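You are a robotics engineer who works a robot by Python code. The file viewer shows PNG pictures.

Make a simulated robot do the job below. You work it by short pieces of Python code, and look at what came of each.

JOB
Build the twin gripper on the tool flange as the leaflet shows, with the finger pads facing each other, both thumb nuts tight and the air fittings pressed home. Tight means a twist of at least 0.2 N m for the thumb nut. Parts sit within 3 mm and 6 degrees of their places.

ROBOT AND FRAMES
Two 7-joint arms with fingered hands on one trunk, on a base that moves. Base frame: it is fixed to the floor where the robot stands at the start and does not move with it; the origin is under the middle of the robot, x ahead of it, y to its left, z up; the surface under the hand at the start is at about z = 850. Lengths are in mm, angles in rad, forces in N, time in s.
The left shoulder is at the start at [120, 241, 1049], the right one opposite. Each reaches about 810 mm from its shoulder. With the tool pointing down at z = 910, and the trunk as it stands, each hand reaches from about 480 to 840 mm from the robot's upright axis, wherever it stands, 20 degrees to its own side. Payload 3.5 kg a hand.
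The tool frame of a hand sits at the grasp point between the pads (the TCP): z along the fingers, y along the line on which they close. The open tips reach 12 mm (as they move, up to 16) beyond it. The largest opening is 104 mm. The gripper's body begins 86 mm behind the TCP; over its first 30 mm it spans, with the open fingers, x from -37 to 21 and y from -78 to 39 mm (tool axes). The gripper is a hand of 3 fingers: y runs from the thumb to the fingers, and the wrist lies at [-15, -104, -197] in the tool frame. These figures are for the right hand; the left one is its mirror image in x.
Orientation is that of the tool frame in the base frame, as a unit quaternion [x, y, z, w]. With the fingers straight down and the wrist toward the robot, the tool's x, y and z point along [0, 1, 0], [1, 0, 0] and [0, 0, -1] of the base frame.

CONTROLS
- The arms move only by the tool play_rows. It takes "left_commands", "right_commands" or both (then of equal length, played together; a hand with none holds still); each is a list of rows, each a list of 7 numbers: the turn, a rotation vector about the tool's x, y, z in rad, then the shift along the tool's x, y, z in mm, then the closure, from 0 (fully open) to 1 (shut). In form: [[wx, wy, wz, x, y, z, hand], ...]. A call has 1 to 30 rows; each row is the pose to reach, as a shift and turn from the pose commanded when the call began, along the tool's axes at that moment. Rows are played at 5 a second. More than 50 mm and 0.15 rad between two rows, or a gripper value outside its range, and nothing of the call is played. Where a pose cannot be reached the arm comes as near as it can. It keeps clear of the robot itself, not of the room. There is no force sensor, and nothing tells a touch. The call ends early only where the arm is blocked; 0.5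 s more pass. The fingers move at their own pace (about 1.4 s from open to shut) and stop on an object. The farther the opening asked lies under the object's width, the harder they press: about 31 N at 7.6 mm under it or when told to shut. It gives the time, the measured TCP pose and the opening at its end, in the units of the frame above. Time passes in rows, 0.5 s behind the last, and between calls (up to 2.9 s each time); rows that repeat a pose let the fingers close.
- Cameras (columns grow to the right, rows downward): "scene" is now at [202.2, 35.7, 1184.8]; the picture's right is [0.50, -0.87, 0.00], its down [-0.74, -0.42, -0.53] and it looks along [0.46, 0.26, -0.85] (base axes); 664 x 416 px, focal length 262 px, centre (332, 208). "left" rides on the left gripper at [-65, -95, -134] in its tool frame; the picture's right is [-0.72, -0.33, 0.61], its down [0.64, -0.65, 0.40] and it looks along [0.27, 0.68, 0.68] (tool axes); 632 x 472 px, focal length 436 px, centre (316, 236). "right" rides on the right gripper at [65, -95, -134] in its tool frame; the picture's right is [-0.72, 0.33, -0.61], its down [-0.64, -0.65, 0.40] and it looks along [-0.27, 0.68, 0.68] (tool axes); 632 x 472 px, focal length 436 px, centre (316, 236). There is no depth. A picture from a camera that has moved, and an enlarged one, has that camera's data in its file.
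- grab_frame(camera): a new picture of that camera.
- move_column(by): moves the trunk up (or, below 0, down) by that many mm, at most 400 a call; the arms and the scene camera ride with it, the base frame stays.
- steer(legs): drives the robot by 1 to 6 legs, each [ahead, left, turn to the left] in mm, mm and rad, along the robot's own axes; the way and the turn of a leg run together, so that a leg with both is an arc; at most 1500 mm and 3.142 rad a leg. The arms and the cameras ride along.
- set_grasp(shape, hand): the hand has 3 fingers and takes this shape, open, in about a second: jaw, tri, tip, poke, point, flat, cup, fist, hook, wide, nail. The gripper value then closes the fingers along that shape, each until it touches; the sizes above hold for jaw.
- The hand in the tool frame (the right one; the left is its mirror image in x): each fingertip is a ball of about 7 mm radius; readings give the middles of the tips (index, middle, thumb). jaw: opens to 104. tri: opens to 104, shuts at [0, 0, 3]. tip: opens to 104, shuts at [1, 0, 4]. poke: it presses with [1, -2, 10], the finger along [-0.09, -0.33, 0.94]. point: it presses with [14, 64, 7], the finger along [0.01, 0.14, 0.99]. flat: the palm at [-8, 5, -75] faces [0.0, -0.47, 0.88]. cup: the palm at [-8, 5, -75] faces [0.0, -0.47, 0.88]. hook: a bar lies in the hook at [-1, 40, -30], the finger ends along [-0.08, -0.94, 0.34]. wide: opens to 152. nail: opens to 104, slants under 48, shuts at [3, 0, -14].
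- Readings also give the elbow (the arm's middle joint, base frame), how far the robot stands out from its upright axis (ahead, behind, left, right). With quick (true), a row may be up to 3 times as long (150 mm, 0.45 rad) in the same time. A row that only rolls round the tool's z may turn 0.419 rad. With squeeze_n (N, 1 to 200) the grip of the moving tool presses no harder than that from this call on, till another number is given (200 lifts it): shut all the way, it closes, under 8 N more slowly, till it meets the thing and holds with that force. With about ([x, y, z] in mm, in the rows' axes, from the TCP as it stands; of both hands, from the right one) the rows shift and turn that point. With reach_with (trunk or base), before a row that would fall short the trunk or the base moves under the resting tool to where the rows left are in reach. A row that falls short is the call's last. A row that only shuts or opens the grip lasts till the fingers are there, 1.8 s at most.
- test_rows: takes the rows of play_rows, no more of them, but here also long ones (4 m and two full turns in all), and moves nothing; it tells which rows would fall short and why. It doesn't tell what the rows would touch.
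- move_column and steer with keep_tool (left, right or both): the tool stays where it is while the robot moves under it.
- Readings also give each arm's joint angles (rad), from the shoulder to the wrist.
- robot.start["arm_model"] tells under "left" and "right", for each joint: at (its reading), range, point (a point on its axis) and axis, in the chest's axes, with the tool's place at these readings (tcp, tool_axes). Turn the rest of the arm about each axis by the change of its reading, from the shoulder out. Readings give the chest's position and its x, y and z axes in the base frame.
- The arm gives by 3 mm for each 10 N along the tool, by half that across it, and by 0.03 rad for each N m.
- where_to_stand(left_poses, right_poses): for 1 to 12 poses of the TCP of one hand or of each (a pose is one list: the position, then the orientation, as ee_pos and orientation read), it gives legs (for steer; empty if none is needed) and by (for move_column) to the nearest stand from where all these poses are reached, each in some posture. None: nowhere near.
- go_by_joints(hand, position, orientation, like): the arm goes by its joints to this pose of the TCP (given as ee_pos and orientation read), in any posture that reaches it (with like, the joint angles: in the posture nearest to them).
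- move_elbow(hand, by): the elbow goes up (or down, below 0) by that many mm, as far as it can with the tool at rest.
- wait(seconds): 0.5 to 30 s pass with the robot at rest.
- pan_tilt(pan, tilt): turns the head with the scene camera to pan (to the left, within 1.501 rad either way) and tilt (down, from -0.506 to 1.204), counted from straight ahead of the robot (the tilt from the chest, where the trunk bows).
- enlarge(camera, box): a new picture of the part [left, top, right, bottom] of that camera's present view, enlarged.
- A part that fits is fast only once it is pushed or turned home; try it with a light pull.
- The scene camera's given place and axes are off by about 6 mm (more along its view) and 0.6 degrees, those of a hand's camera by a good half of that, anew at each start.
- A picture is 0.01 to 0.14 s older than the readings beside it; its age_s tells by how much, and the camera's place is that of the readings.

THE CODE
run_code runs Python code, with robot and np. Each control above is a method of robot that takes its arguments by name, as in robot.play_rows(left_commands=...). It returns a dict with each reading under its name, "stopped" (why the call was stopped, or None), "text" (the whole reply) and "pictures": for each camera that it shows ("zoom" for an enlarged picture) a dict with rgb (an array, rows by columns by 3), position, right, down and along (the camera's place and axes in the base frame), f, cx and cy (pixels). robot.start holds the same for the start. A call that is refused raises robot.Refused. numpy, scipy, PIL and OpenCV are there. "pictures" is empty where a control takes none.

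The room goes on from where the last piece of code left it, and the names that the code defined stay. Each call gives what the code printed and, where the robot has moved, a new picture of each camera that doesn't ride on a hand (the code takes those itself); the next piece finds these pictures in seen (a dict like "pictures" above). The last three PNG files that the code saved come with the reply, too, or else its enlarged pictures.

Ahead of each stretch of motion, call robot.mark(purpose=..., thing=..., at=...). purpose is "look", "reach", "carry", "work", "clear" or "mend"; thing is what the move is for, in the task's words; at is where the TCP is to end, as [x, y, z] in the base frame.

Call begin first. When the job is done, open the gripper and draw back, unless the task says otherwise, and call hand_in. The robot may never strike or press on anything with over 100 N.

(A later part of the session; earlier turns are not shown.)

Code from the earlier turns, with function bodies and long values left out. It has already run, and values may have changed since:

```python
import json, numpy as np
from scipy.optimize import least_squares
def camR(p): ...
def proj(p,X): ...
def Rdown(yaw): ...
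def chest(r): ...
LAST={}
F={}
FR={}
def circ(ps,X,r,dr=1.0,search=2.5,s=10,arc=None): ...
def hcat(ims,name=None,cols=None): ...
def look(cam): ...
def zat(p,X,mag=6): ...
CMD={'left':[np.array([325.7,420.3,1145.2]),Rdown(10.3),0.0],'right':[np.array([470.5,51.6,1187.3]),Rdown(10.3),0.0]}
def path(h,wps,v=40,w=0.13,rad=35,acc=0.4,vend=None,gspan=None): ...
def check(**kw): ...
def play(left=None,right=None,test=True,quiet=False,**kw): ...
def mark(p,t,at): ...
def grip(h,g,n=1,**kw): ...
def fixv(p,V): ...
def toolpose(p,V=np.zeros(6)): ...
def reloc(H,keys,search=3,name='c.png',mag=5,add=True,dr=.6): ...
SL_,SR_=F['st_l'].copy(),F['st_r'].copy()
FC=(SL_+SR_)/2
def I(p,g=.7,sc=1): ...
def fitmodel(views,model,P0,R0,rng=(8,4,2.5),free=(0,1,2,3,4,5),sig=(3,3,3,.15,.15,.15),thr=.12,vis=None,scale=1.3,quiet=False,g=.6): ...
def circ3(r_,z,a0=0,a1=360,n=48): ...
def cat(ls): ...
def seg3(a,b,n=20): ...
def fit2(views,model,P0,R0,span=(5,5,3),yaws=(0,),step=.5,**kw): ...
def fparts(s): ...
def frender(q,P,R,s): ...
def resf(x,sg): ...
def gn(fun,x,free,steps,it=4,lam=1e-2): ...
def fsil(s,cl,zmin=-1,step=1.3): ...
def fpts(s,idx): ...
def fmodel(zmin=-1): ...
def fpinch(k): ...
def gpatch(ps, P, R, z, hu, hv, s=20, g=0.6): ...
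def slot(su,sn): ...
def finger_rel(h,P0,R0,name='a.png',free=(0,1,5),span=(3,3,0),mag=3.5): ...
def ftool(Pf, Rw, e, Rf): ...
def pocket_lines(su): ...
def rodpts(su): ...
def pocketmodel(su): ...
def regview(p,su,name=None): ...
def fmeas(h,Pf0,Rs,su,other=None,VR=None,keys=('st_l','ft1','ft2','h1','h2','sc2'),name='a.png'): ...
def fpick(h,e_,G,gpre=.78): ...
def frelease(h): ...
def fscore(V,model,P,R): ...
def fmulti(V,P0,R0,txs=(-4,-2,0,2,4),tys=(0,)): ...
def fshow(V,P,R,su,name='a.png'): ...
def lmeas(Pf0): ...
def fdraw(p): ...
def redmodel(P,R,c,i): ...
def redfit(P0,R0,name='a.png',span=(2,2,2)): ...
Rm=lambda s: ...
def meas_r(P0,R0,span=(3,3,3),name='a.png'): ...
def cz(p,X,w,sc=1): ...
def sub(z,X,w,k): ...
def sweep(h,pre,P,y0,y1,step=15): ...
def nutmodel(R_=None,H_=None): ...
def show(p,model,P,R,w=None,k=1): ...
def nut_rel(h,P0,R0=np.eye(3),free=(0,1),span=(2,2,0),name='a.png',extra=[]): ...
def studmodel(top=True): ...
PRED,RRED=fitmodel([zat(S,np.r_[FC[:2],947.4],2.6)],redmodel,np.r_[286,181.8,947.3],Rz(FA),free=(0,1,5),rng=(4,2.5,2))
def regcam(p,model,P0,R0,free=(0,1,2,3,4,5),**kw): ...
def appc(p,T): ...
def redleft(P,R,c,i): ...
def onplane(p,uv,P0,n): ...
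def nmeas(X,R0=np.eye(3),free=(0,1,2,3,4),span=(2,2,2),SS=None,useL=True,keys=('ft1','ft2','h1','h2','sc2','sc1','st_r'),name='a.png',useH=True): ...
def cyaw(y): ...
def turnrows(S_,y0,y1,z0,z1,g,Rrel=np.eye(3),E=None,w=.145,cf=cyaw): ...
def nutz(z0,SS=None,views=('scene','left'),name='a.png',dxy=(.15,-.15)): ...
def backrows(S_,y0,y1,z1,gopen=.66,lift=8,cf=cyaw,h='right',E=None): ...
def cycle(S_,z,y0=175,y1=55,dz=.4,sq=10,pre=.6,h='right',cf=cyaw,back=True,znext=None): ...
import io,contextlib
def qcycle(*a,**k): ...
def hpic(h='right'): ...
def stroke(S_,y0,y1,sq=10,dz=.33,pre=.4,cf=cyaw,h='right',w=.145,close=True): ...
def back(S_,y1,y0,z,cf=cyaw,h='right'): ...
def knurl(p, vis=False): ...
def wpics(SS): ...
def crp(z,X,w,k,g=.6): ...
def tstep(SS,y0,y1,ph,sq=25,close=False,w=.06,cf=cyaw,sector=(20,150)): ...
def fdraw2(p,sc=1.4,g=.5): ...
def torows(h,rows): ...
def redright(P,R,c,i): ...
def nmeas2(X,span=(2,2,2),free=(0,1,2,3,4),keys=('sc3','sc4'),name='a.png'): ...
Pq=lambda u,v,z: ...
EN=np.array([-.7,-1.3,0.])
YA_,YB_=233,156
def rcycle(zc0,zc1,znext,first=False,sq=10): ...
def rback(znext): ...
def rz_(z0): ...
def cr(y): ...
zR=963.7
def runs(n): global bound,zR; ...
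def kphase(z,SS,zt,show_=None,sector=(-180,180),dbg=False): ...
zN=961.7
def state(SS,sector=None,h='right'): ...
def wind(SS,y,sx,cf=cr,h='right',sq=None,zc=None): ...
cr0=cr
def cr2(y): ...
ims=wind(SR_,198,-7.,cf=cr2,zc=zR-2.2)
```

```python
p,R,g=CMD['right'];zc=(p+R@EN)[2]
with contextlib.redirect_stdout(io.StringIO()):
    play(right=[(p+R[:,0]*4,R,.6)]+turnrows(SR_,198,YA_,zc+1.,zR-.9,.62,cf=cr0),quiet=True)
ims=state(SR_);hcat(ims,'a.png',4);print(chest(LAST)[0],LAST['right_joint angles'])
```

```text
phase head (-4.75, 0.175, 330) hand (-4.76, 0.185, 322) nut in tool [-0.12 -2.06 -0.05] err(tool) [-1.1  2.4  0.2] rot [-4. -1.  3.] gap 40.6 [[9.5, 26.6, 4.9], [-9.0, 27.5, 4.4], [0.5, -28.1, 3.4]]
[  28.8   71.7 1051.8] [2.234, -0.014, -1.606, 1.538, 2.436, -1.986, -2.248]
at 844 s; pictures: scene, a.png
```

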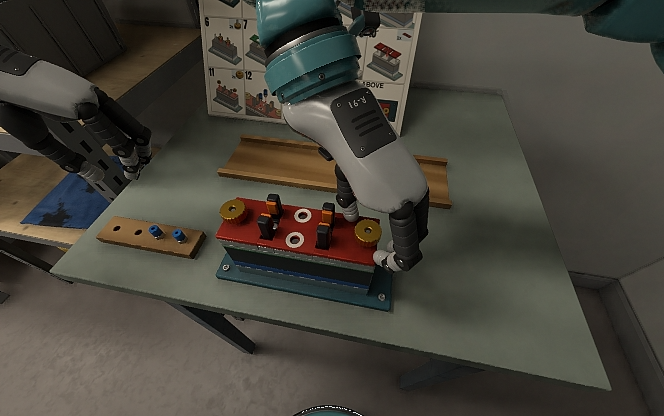

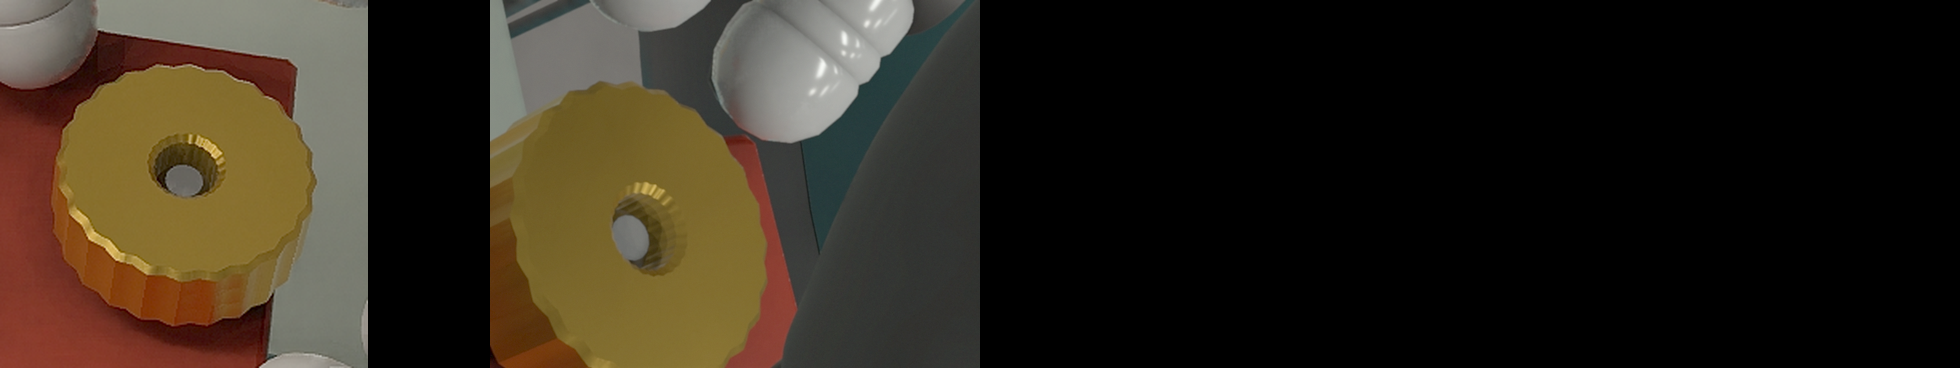

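```python
p,R,g=CMD['right'];dc=R@np.array([.1,-.6,.5])
with contextlib.redirect_stdout(io.StringIO()): play(right=[(p+dc,R,1.),(p+dc,R,1.)],squeeze_n=25,quiet=True,test=False)
ims=state(SR_)[1:]
ims+=wind(SR_,220,-1.5,cf=cr2,zc=zR-1.4)[1:]
ims+=wind(SR_,210,-2.5,cf=cr2,zc=zR-1.6)[1:]
hcat(ims,'a.png',4)
```

```text
phase head (-5.1, 0.147, 251) hand (-4.39, 0.087, 210) nut in tool [-1.96 -1.78 -0.25] err(tool) [ 0.2  1.8 -1. ] rot [-4. -1.  0.] gap 16.2 [[10.1, 12.7, 3.6], [-8.7, 16.0, 3.8], [-0.2, -18.1, 3.6]]
220 -1.5 phase head (-5.91, 0.179, 170) hand (-4.87, 0.167, 246) nut in tool [-2.59 -0.28  0.95] err(tool) [ 2.2  1.3 -1.4] rot [-5. -2. -1.] gap 15.6 [[9.9, 13.4, 4.1], [-8.7, 16.0, 3.8], [-1.7, -18.3, 2.1]]
210 -2.5 phase head (-7.11, 0.148, 70) hand (5.99, 0.16, 255) nut in tool [-1.09 -0.33  0.59] err(tool) [ 2.2  0.6 -1.5] rot [-4.  0.  9.] gap 15.1 [[10.5, 11.6, 3.7], [-9.2, 15.0, 3.3], [-3.0, -17.8, 2.1]]
at 849 s; pictures: scene, a.png
```

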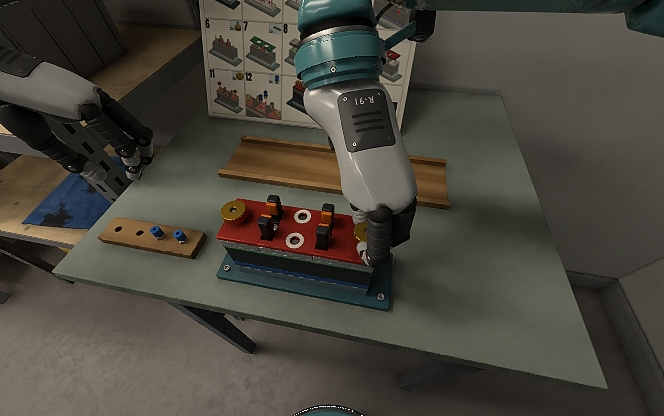

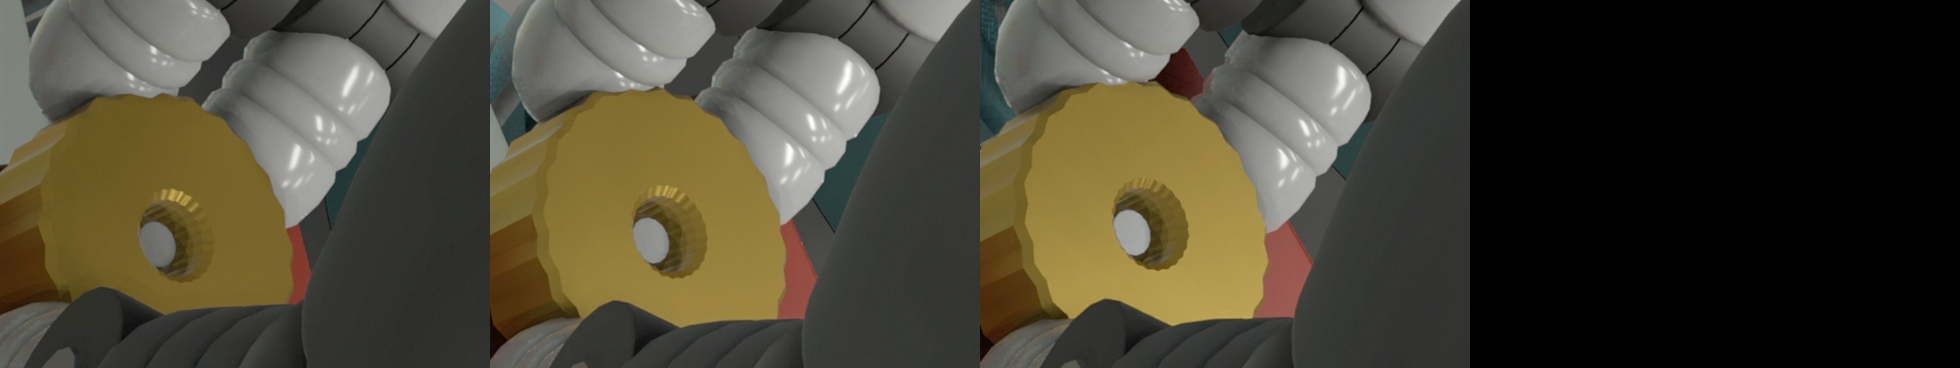

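```python
ims=wind(SR_,200,-2.5,cf=cr2,zc=zR-1.8,sq=200)[1:]
hcat(ims,'a.png',4)
```

```text
200 -2.5 phase head (0.0, 0.0, 0) hand (0.47, 0.168, 225) nut in tool [ 2.14 -1.66  0.72] err(tool) [-0.8  2.  -2.3] rot [-4. -2. 11.] gap 14.3 [[1.0, 14.8, 5.3], [-8.7, 12.2, 3.0], [3.9, -19.0, 2.9]]
at 850 s; pictures: scene, a.png
```

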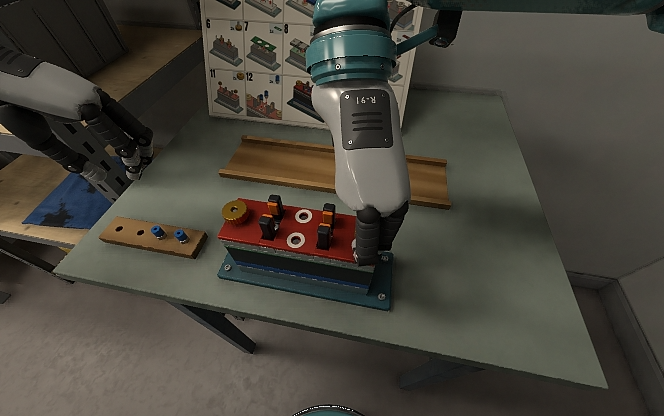

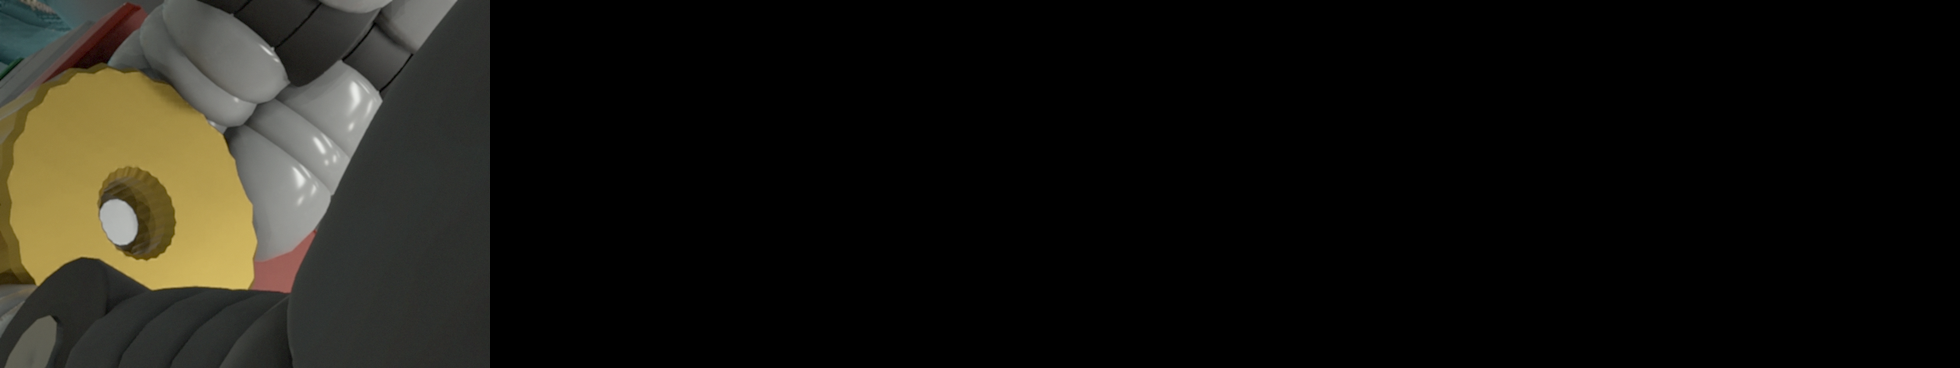

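```python
p,R,g=CMD['right']
mark('clear','thumb nut',p+[0,0,50])
with contextlib.redirect_stdout(io.StringIO()): play(right=[(p+R[:,0]*1,R,.6),(p+R[:,0]*2.5+[0,0,2],R,.6)],quiet=True,test=False)
ims=state(SR_)
c=CMD['right'];R1_=Rdown(176)
def cl_(y): return cyaw(y)+[1.0,.2,0]
zL=961.9;tgt=np.r_[SL_[:2],zL-.6]+cl_(176)-R1_@EN
rr=path('right',[(c[0]+[0,0,50],None),(tgt+[0,0,50],176),(tgt+[0,0,8],176,.63)],v=26,w=.14,rad=22,vend=4,acc=.35)
print(len(rr),check(right=rr))
mark('reach','thumb nut',tgt)
play(right=rr)
def state2(SS,z0):
    S=look('scene');z=zat(S,np.r_[SS[:2],zN-3],6);k=kphase(z,SS,zN)
    p=zat(look('right'),np.r_[SS[:2],zN],4.5);TP=toolpose(p);P,R=fit2([p],nutmodel(),TP[0]+TP[1]@np.array([-1.,-1.5,z0]),np.eye(3),span=(4,4,0),free=(0,1,2),quiet=True)
    print('phase',k,kphase(p,P,P[2]),'nut in tool',(TP[1].T@(P-TP[0])).round(2));return [crp(z,np.r_[SS[:2],zN-3],115,1.6),show(p,nutmodel(),P,R,184,1)],TP[1].T@(P-TP[0])
i2,E=state2(SL_,8);hcat(ims+i2,'a.png',4)
```

```text
phase head (2.32, 0.185, 65) hand (1.6, 0.137, 338) nut in tool [-0.95 -0.73  1.23] err(tool) [ 0.8  2.  -1.2] rot [-4. -2.  5.] gap 42.2 [[8.7, 27.2, 4.2], [-8.6, 27.4, 3.9], [-0.4, -29.6, 2.7]]
13 ['every row is in reach']
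t=855.5 n=13 right cmd [279.7 253.7 969.3] err [-0.8 -1.5  2.3] rot [-1. -1.  2.] gap 39.1 tips [[9.4, 25.7, 3.8], [-9.5, 26.6, 4.4], [-0.6, -27.4, 3.1]] elbow [340.3, -13.3, 1142.0] q [2.169, -0.246, -1.583, 1.068, 2.531, -1.627, -1.527]
{"right joints allow a turn about the tool's z of": [1.745, -0.349]}
phase (6.64, 0.17, 337) (5.75, 0.168, 332) nut in tool [-1.16 -1.59  9.28]
at 856 s; pictures: scene, a.png
```

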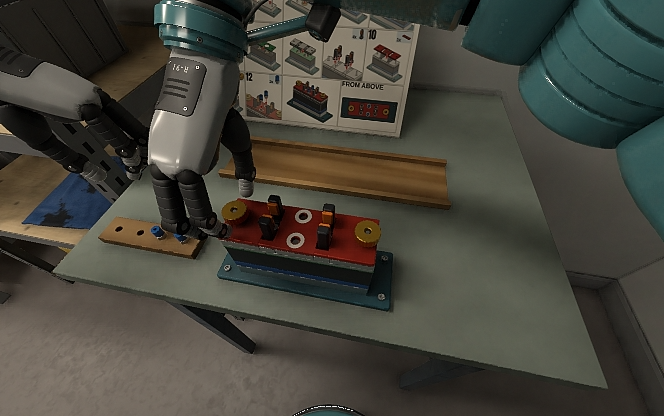

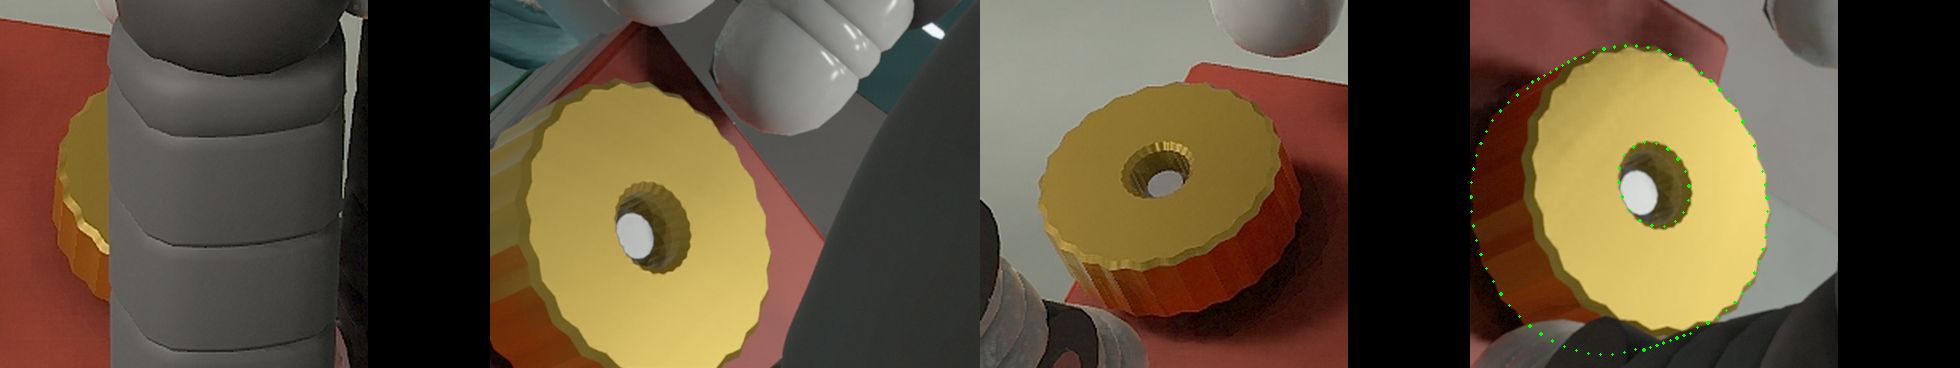

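```python
p,R,g=CMD['right'];p2=p+R@(E-np.array([-1.2,-1.3,-.4]));Cc=p2+R@EN
def cl2(y): return np.r_[Cc[:2]-SL_[:2],0]+cyaw(y)-cyaw(176)
mark('work','thumb nut',p2)
with contextlib.redirect_stdout(io.StringIO()):
    play(right=path('right',[(p2,None,.66)],v=4,vend=1.5)+[(p2,R,1.)],squeeze_n=200,quiet=True)
ims=state(SL_)[1:]
ims+=wind(SL_,164,-2.,cf=cl2,zc=Cc[2]-.3)[1:]
ims+=wind(SL_,156,-3.8,cf=cl2,zc=Cc[2]-.8)[1:]
hcat(ims,'a.png',4)
```

```text
phase head (7.27, 0.192, 299) hand (6.46, 0.188, 283) nut in tool [-0.23 -0.5  -1.29] err(tool) [-0.1 -0.9  0. ] rot [-1. -1.  2.] gap 24.2 [[7.8, 16.7, 1.8], [-9.4, 15.1, 4.5], [1.0, -17.5, 1.9]]
164 -2.0 phase head (7.22, 0.148, 262) hand (5.95, 0.14, 299) nut in tool [ 2.35  0.47 -0.72] err(tool) [-1.4 -1.5 -1.5] rot [ 4. -2.  1.] gap 17.0 [[9.3, 16.7, 2.5], [-8.8, 11.9, 3.4], [-1.2, -18.0, 1.9]]
156 -3.8 phase head (6.93, 0.187, 262) hand (6.7, 0.169, 312) nut in tool [ 3.86  0.02 -0.61] err(tool) [-1.2  0.3 -2.2] rot [ 8. -5.  1.] gap 17.1 [[9.4, 15.7, 3.1], [-7.4, 11.2, 3.2], [-1.2, -18.0, 1.9]]
at 861 s; pictures: scene, a.png
```

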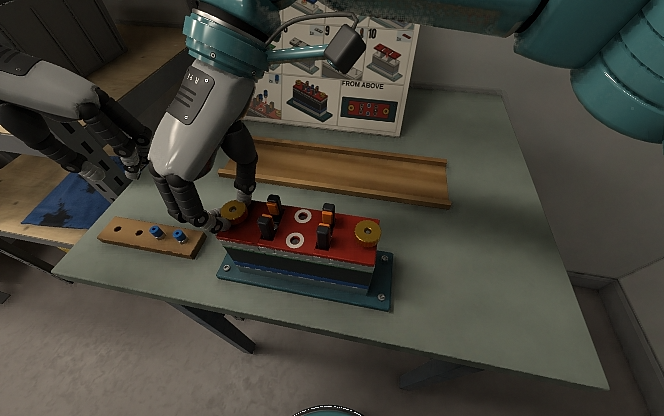

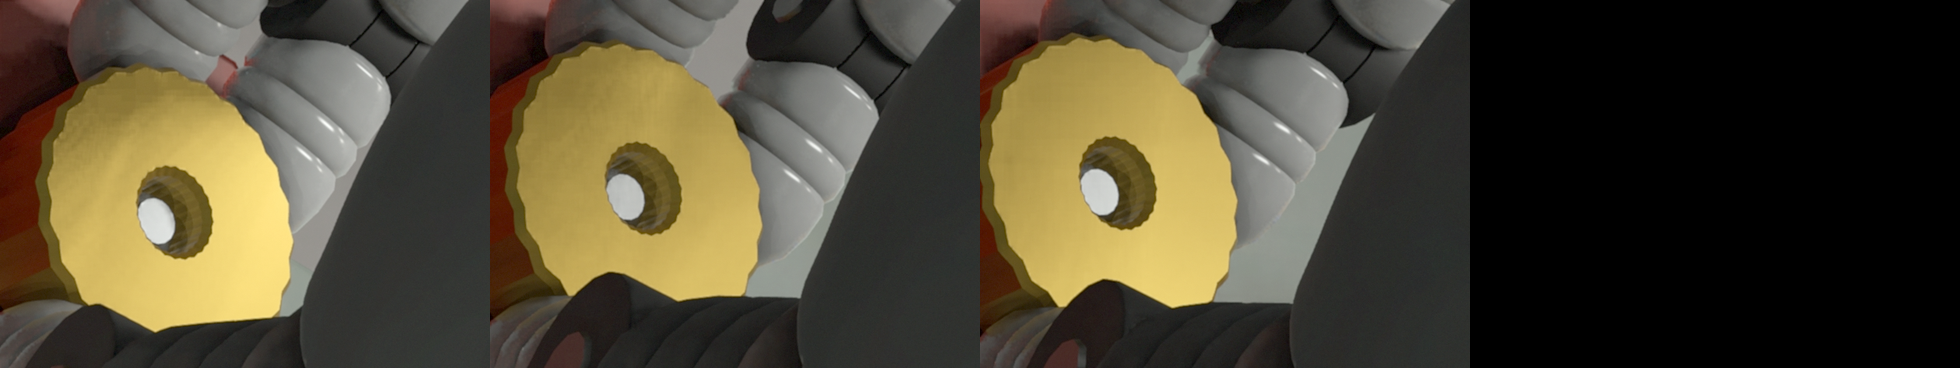

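```python
p,R,g=CMD['right'];R1_=Rdown(176);p3=Cc-R1_@EN+R1_@np.array([2.6,0,-1.2])
with contextlib.redirect_stdout(io.StringIO()):
    play(right=[(p+R[:,0]*1+[0,0,1],R,.6)],quiet=True,test=False)
    play(right=path('right',[(p3,176,.62)],v=3,w=.13),quiet=True)
ims=state(SL_)[1:]
with contextlib.redirect_stdout(io.StringIO()): grip('right',1.,2,squeeze_n=200,quiet=True)
ims+=state(SL_)[1:];hcat(ims,'a.png',4)
```

```text
phase head (6.78, 0.167, 337) hand (6.18, 0.161, 295) nut in tool [-3.54 -1.27  0.87] err(tool) [-0.   0.6 -2.2] rot [0. 0. 3.] gap 40.7 [[9.0, 27.3, 4.4], [-9.1, 26.7, 3.9], [-0.1, -28.2, 3.2]]
phase head (7.1, 0.187, 139) hand (6.4, 0.191, 232) nut in tool [-4.41 -0.93  0.14] err(tool) [ 1.4 -0.3 -1.2] rot [-3.  0.  2.] gap 14.7 [[9.9, 9.1, 3.2], [-8.7, 15.5, 3.3], [0.0, -18.6, 2.8]]
at 864 s; pictures: scene, a.png
```

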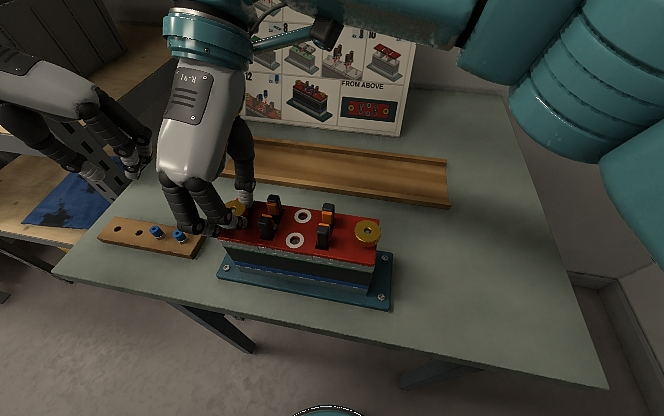

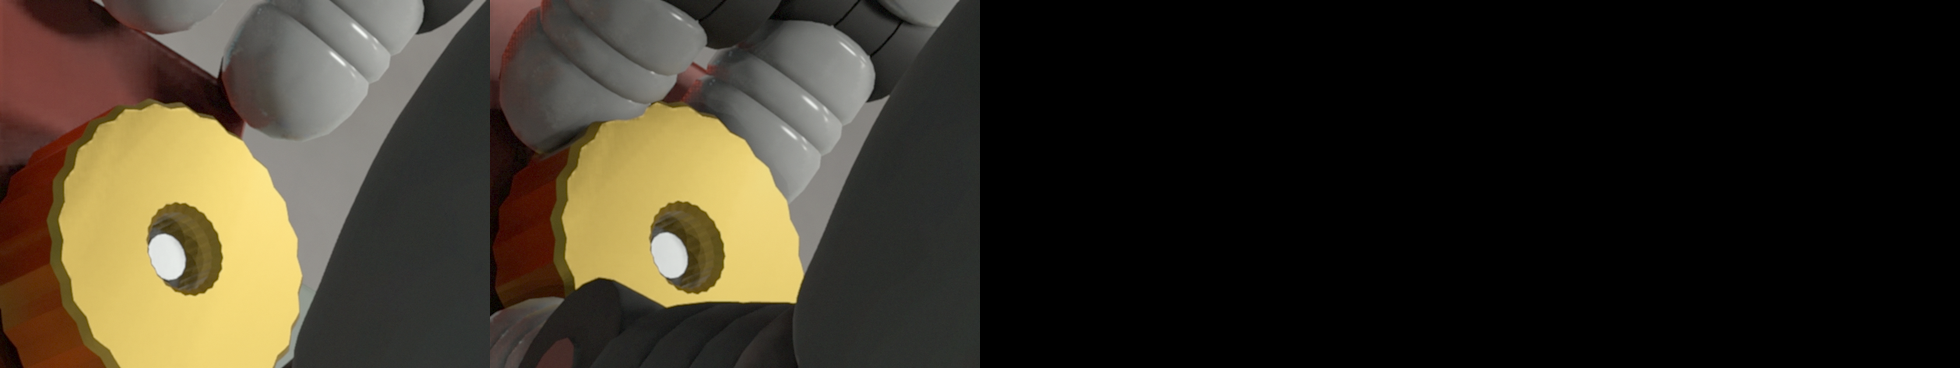

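```python
Cd=p3+R1_@EN
def cl3(y): return np.r_[Cc[:2]-SL_[:2],0]+cyaw(y)-cyaw(176)
ims=wind(SL_,166,2.6-2.5,cf=cl3,zc=Cd[2]-.5)[1:]
ims+=wind(SL_,159,2.6-4.,cf=cl3,zc=Cd[2]-1.)[1:]
hcat(ims,'a.png',4)
```

```text
166 0.10000000000000009 phase head (5.27, 0.17, 222) hand (-6.61, 0.581, 36) nut in tool [ 1.34 -0.63  1.74] err(tool) [ 6.2  0.4 -1.7] rot [-5.  3. 13.] gap 15.0 [[8.7, 8.6, 2.0], [-8.7, 17.0, 3.1], [3.2, -14.7, 1.9]]
159 -1.4 phase head (5.54, 0.185, 270) hand (3.27, 0.172, 35) nut in tool [-7.34 -2.04  2.63] err(tool) [ 7.1  0.3 -1. ] rot [-14.   3.  13.] gap 14.9 [[8.0, 6.9, 2.4], [-11.0, 17.3, 4.2], [1.5, -15.3, 1.9]]
at 867 s; pictures: scene, a.png
```

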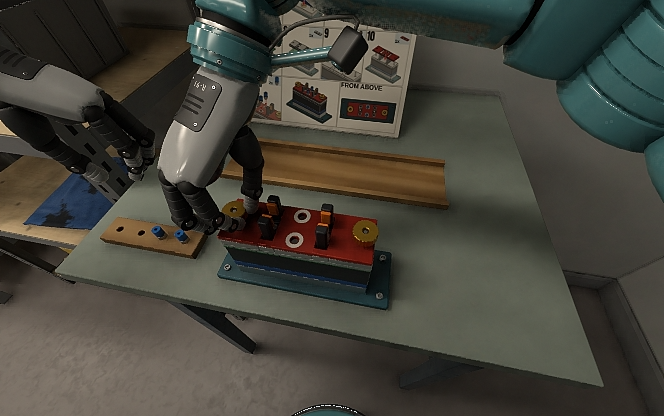

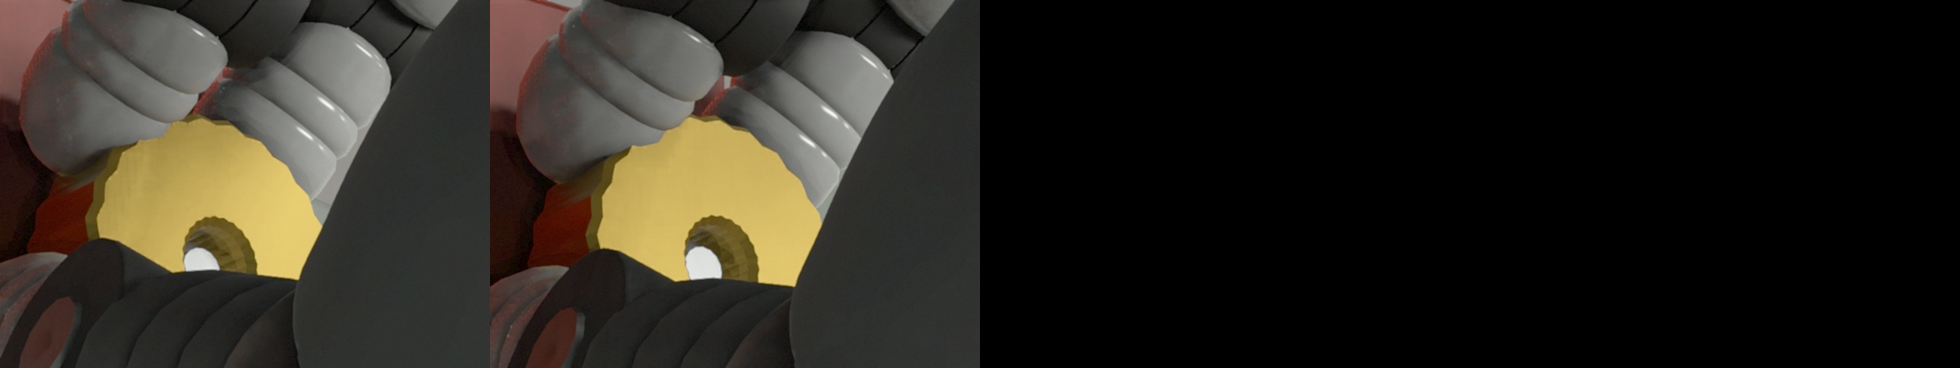

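```python
p,R,g=CMD['right']
mark('clear','thumb nut',[430,10,1000])
with contextlib.redirect_stdout(io.StringIO()): play(right=[(p+R[:,0]*3.5+[0,0,1],R,.6)],quiet=True,test=False)
c=CMD['right']
rr=path('right',[(c[0]+[0,0,55],None),((370,130,1020),130),((440,20,1000),112,.6)],v=34,w=.13,rad=25,acc=.3)
print(check(right=rr));play(right=rr)
S=look('scene')
for SS in(SL_,SR_): print(kphase(zat(S,np.r_[SS[:2],zN-3],6),SS,zN))
L=look('left')
hcat([I(zat(S,(F['ft1']+F['ft2'])/2-[0,0,8],6),.6,1.3),I(zat(L,(F['ft1']+F['ft2'])/2-[0,0,8],3),.6,1.3),I(zat(S,np.r_[FC[:2],950],6),.6,1.3),I(zat(look('right'),np.r_[FC[:2],950],5),.6,1.3)],'a.png',2)
```

```text
['every row is in reach']
t=870.8 n=13 right cmd [ 440.   20. 1000.] err [-0.4 -0.5  0.2] rot [ 0. -2.  3.] gap 41.7 tips [[8.8, 27.6, 4.1], [-9.9, 28.5, 4.4], [0.0, -29.3, 3.2]] elbow [345.3, -301.0, 1141.9] q [2.225, 0.74, -1.637, 1.632, 2.356, -1.319, -0.892]
{"right joints allow a turn about the tool's z of": [4.014, -1.92]}
(6.7, 0.171, 337)
(2.31, 0.173, 332)
at 871 s; pictures: scene, a.png
```

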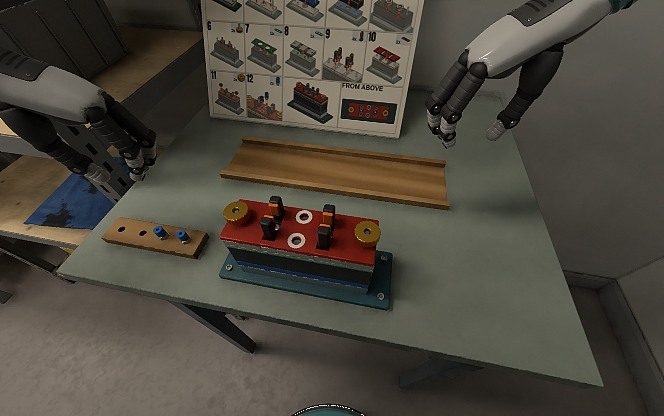

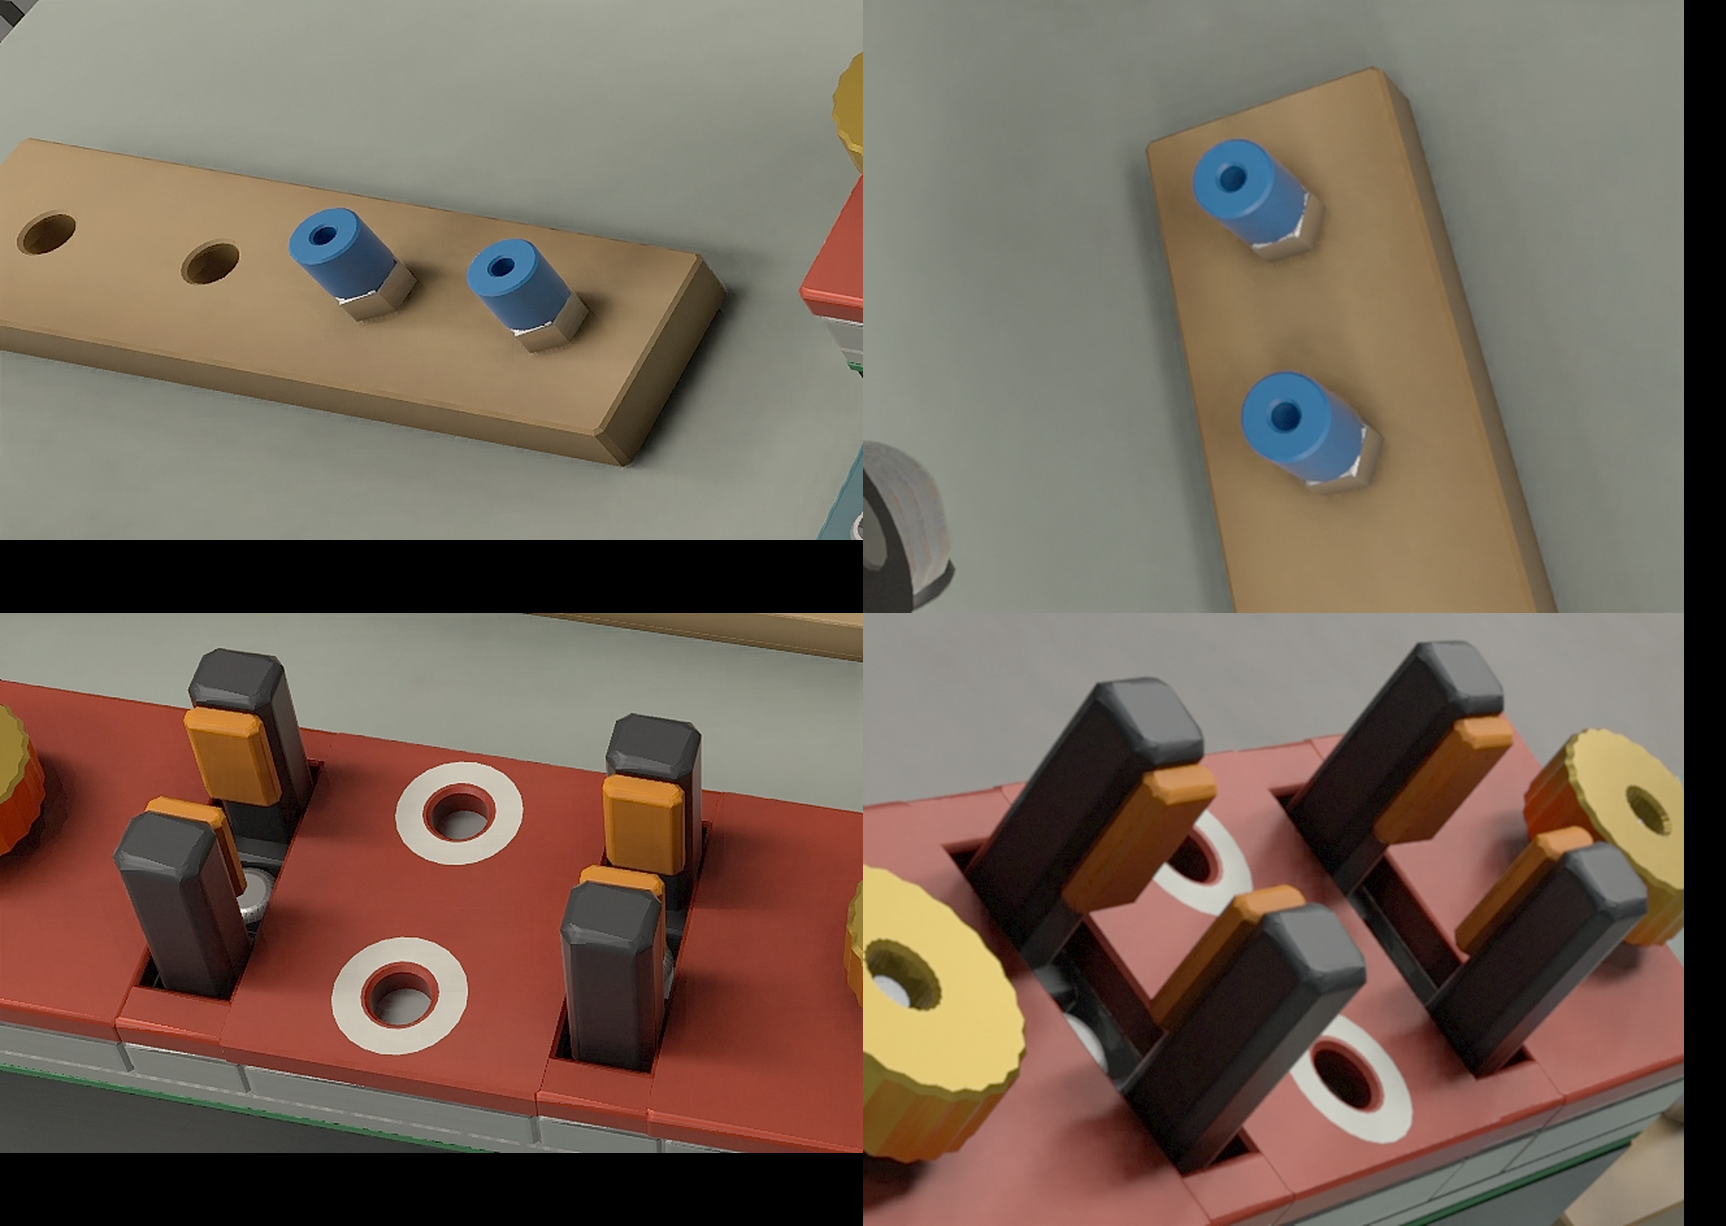

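```python
R1_=Rdown(YA_);tgt=np.r_[SR_[:2],962.]+cr0(YA_)-R1_@EN+R1_@np.array([2.8,0,0])
rr=path('right',[(np.r_[345,70,1005],190),(tgt+[0,0,36],YA_),(tgt+[0,0,8],YA_,.63)],v=30,w=.145,rad=20,vend=4,acc=.35)
print(len(rr),check(right=rr))
mark('reach','thumb nut',tgt)
play(right=rr)
i2,E=state2(SR_,8);hcat(i2,'a.png',4)
```

```text
20 ['every row is in reach']
t=875.1 n=20 right cmd [298.7 106.9 970. ] err [-2.1 -0.8  0.4] rot [-2.  1.  0.] gap 38.0 tips [[9.5, 26.8, 4.4], [-9.4, 26.1, 3.8], [-0.2, -28.1, 3.3]] elbow [351.0, -80.8, 1170.7] q [2.243, -0.012, -1.634, 1.525, 2.442, -1.977, -2.283]
{"right joints allow a turn about the tool's z of": [2.618, -0.873]}
phase (2.01, 0.196, 333) (2.26, 0.176, 297) nut in tool [-3.19 -0.73  8.15]
at 875 s; pictures: scene, a.png
```

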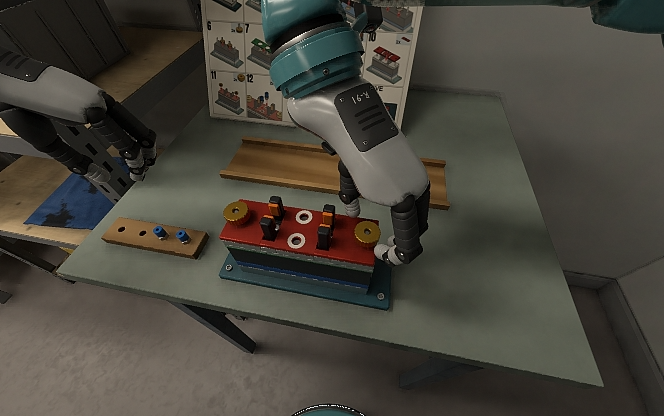

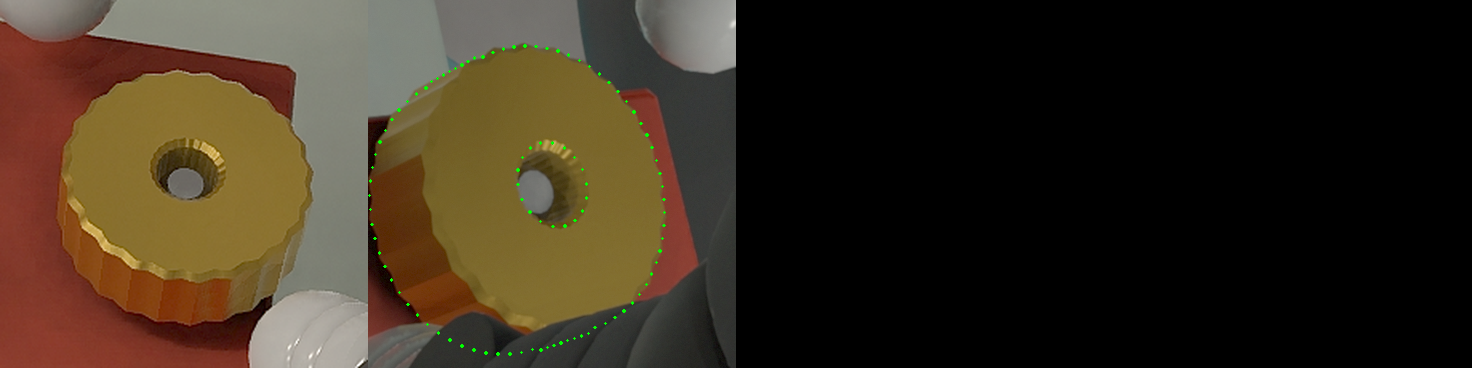

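```python
p,R,g=CMD['right'];p2=p+R@(E-np.array([-3.4,-1.2,.2]));Cd=p2+R@EN;Cc=Cd-R[:,0]*2.6
def cr3(y): return np.r_[Cc[:2]-SR_[:2],0]+cr0(y)-cr0(YA_)
mark('work','thumb nut',p2)
with contextlib.redirect_stdout(io.StringIO()):
    play(right=path('right',[(p2,None,.66)],v=4,vend=1.5)+[(p2,R,1.)]*2,squeeze_n=200,quiet=True)
ims=state(SR_)[1:]
ims+=wind(SR_,223,2.6-2.5,cf=cr3,zc=Cd[2]-.5)[1:]
ims+=wind(SR_,216,2.6-4.,cf=cr3,zc=Cd[2]-1.)[1:]
hcat(ims,'a.png',4)
```

```text
phase head (1.73, 0.156, 245) hand (1.8, 0.193, 130) nut in tool [-5.33 -0.37 -0.15] err(tool) [-0.1 -0.2 -0.2] rot [0. 0. 0.] gap 16.8 [[8.3, 12.5, 2.6], [-9.2, 17.8, 4.4], [0.1, -17.9, 3.0]]
223 0.10000000000000009 phase head (1.36, 0.168, 219) hand (0.0, 0.0, 0) nut in tool [-0.82  2.97  0.91] err(tool) [ 5.7  3.3 -0.9] rot [-5. -2.  8.] gap 9.3 [[8.7, 6.1, 1.7], [-6.5, 13.6, 2.7], [11.0, 2.6, -3.1]]
216 -1.4 phase head (0.1, 0.174, 233) hand (0.0, 0.0, 0) nut in tool [-1.96  3.44  0.04] err(tool) [ 4.5  7.1 -3.2] rot [-11.   1.  12.] gap 2.7 [[4.8, 6.1, 3.4], [-11.8, 11.2, 3.4], [10.7, 5.2, -2.2]]
at 880 s; pictures: scene, a.png
```

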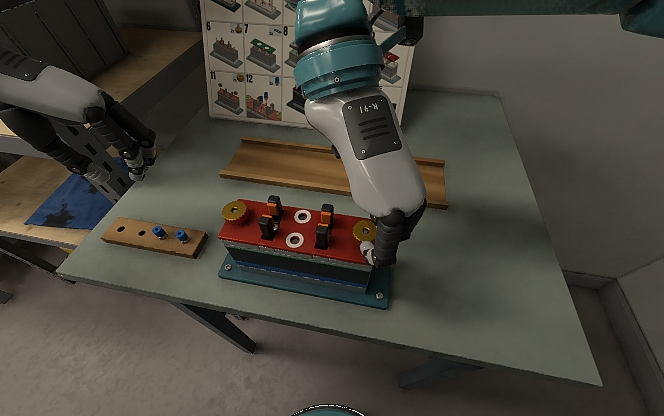

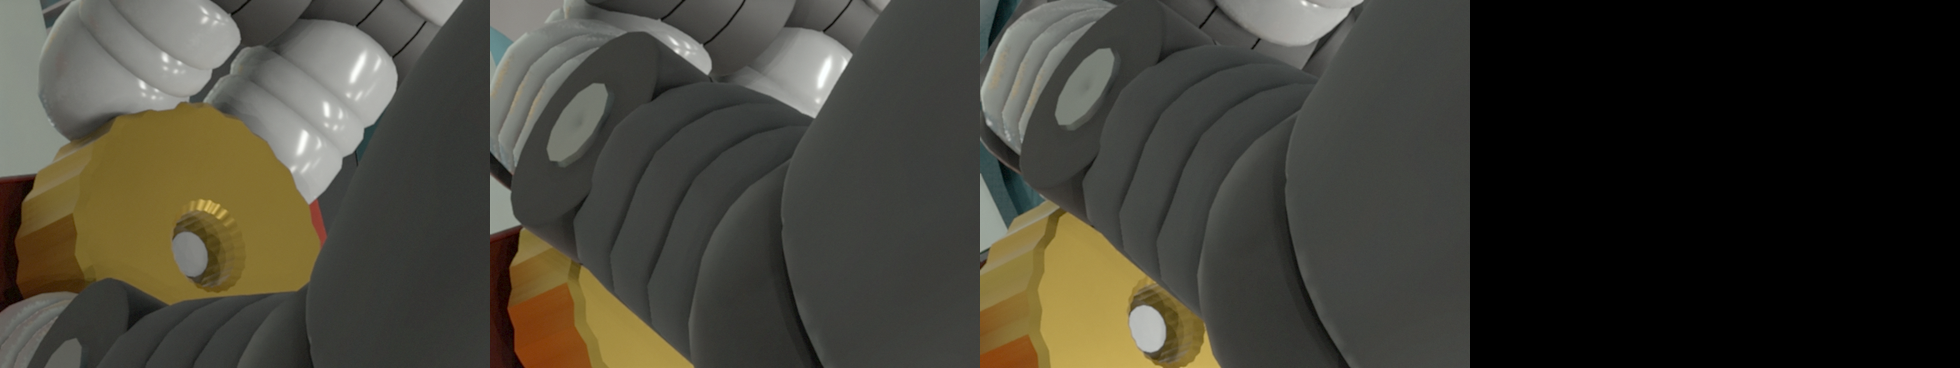

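```python
p,R,g=CMD['right'];pa=p+R@np.array([3.,4.,0])
mark('clear','thumb nut',[440,20,1000])
rows=[(p+R@np.array([1.5,2,-3.]),R,1.),(pa+[0,0,8],R,1.),(pa+[0,0,15],R,1.),(pa+[0,0,24],R,.9)]
CMD0=CMD['right'];CMD['right']=list(rows[-1])
rr=path('right',[(pa+[3,-3,50],None,.8),((370,60,1015),165,.7),((440,20,1000),112,.6)],v=32,w=.14,rad=20,acc=.45);CMD['right']=CMD0
print(check(right=rows+rr));play(right=rows+rr)
S=look('scene')
for SS in(SL_,SR_): print(kphase(zat(S,np.r_[SS[:2],zN-3],6),SS,zN))
hcat([crp(zat(S,np.r_[SS[:2],zN-3],6),np.r_[SS[:2],zN-3],115,2) for SS in(SL_,SR_)],'a.png')
```

```text
['every row is in reach']
t=884.6 n=20 right cmd [ 440.   20. 1000.] err [ 0.1 -1.9  0.8] rot [0. 0. 3.] gap 41.0 tips [[9.1, 27.8, 4.4], [-9.2, 27.3, 4.3], [0.0, -28.2, 3.5]] elbow [333.5, -300.0, 1161.9] q [2.325, 0.728, -1.782, 1.63, 2.442, -1.265, -0.951]
{"right joints allow a turn about the tool's z of": [4.014, -1.92]}
(6.77, 0.172, 337)
(1.32, 0.175, 332)
at 885 s; pictures: scene, a.png
```

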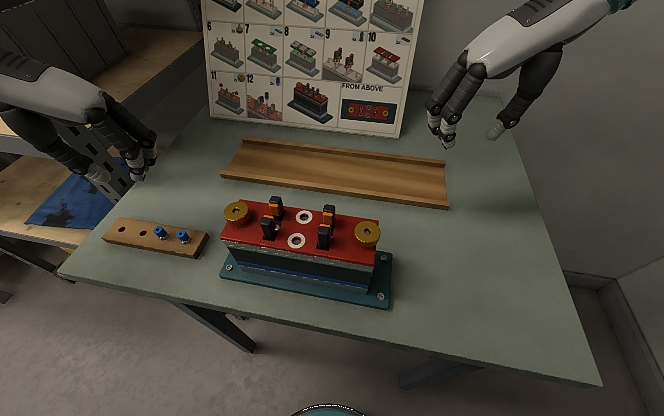

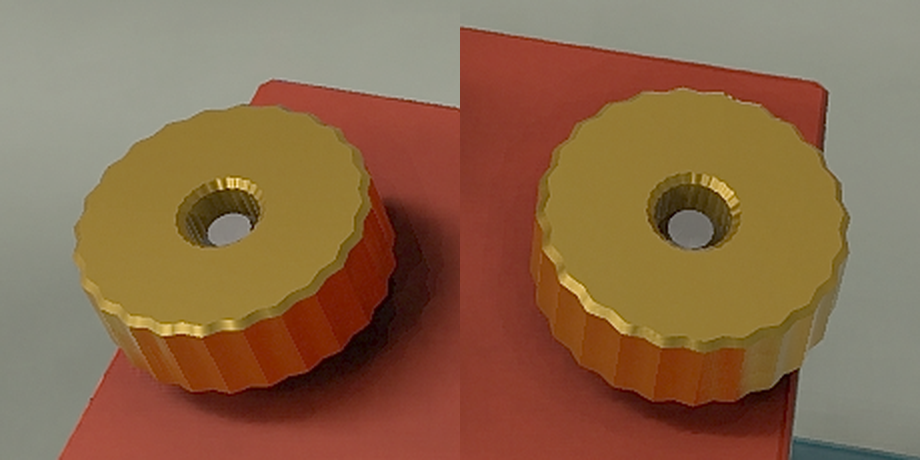

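```python
def headreg(S,keys=('sc1','sc2','sc3','sc4','h1','h2','ft1','ft2')):
    X=[];N=[]
    for k in keys:
        z=zat(S,F[k],6);c=circ([z],F[k],FR[k],dr=.6,search=3)
        if c is None or c['q']<.5: continue
        uv=proj(z,c['X']);X.append(F[k]);N.append([(uv[0]-z['cx'])/z['f'],(uv[1]-z['cy'])/z['f']]);print(k,(c['X']-F[k])[:2].round(2),round(c['q'],2),end='; ')
    X=np.array(X);N=np.array(N);print()
    def rep(V):
        q=fixv(S,V);d=(X-q['position'])@camR(q).T;return (d[:,:2]/d[:,2:]-N)*d[:,2:]
    o=least_squares(lambda V:np.r_[rep(V).ravel()/.2,V/1.],np.zeros(6),loss='soft_l1',f_scale=2);print('V',o.x.round(2),np.abs(rep(o.x)).max(1).round(2));return o.x
S=look('scene');VS=headreg(S)
zs3=fixv(zat(S,np.r_[FC[:2],947.4],2.6),VS)
PRED,RRED=fitmodel([zs3],redmodel,PRED,RRED,free=(0,1,5),rng=(8,4,2.5,2))
z6=fixv(zat(S,np.r_[FC[:2],947.4],6),VS)
for nm,v in(('pf',16),('pn',-16)):
    c=circ([z6],PRED+RRED@[0,v,0],9.5,dr=.6,search=2);F[nm]=c['X'];FR[nm]=9.5;print(nm,c['X'].round(2),c['r'],c['q'])
FRAD,FL=6.,13.
def fitm(r=None,L=None):
    r=r or FRAD;L=L or FL
    def m(P,R,c,i):
        cl=R.T@(c-P);az=np.arctan2(cl[1],cl[0]);Ls=[circ3(2.1,-.3,n=14)]
        t=np.linspace(az+np.pi/2,az+1.5*np.pi,22);Ls.append((np.stack([(r-.2)*np.cos(t),(r-.2)*np.sin(t),-.2+0*t],1),np.stack([-np.sin(t),np.cos(t),0*t],1)))
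        for s in(-1,1):
            x,y=r*np.cos(az+s*np.pi/2),r*np.sin(az+s*np.pi/2);Ls.append(seg3([x,y,-1],[x,y,-L+1],14))
        t=np.linspace(az-1.3,az+1.3,14);Ls.append((np.stack([r*np.cos(t),r*np.sin(t),-L+0*t],1),np.stack([-np.sin(t),np.cos(t),0*t],1)))
        return cat(Ls)
    return m
L=look('left');VOL,TPOL=reloc(L,['ft1','ft2','h1','h2','sc2'],name=None)
vs=[fixv(zat(S,F['ft2'],6),VS),fixv(zat(L,F['ft2'],5),VOL)]
for r_,L_ in((6,13),(6.25,13),(6.5,13),(6.25,14),(6.25,12),(6.25,15)):
    P,R=fitmodel(vs,fitm(r_,L_),F['ft2']+[0,0,.3],np.eye(3),free=(0,1,2),rng=(4,2.5,2),quiet=True);print(r_,L_,P.round(2),round(fscore(vs,fitm(r_,L_),P,R),3))
```

```text
sc1 [2.92 2.84] 0.54; sc2 [-0.03  0.03] 1.0; sc3 [-0.04  0.04] 0.96; sc4 [-0.03  0.03] 0.97; h1 [-0.01  0.21] 0.9; h2 [0.02 0.05] 0.96; ft1 [ 0.02 -0.01] 0.92; ft2 [-0.  0.] 0.97; 
V [ 0.16  0.01  0.08 -0.18 -0.18  0.02] [2.98 0.08 0.08 0.06 0.07 0.08 0.13 0.11]
fit P [284.77 181.62 947.3 ] d [-1.08 -0.27  0.  ] rot deg [ 0.    0.   -0.13] inl [0.63]
pf [300.72 183.23 947.3 ] 9.47649297173975 1.0
pn [268.94 180.04 947.3 ] 9.466563126043566 0.9861111111111112
reloc n 4 V [-0.39  0.11  1.63 -0.14 -0.14  0.22] res [0.03 0.08 0.02 0.13] TCP-cmd [ 0.66 -0.48 -1.19] rot [-1.  -0.7 -1.2]
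6 13 [267.39 361.46 881.63] 1.616
6.25 13 [267.38 361.5  881.39] 1.667
6.5 13 [267.41 361.51 881.1 ] 1.472
6.25 14 [267.37 361.51 881.36] 1.61
6.25 12 [267.39 361.48 881.29] 1.725
6.25 15 [267.4  361.48 881.29] 1.556
at 885 s; pictures: 2724_zoom.png, 2725_zoom.png, 2726_zoom.png
```

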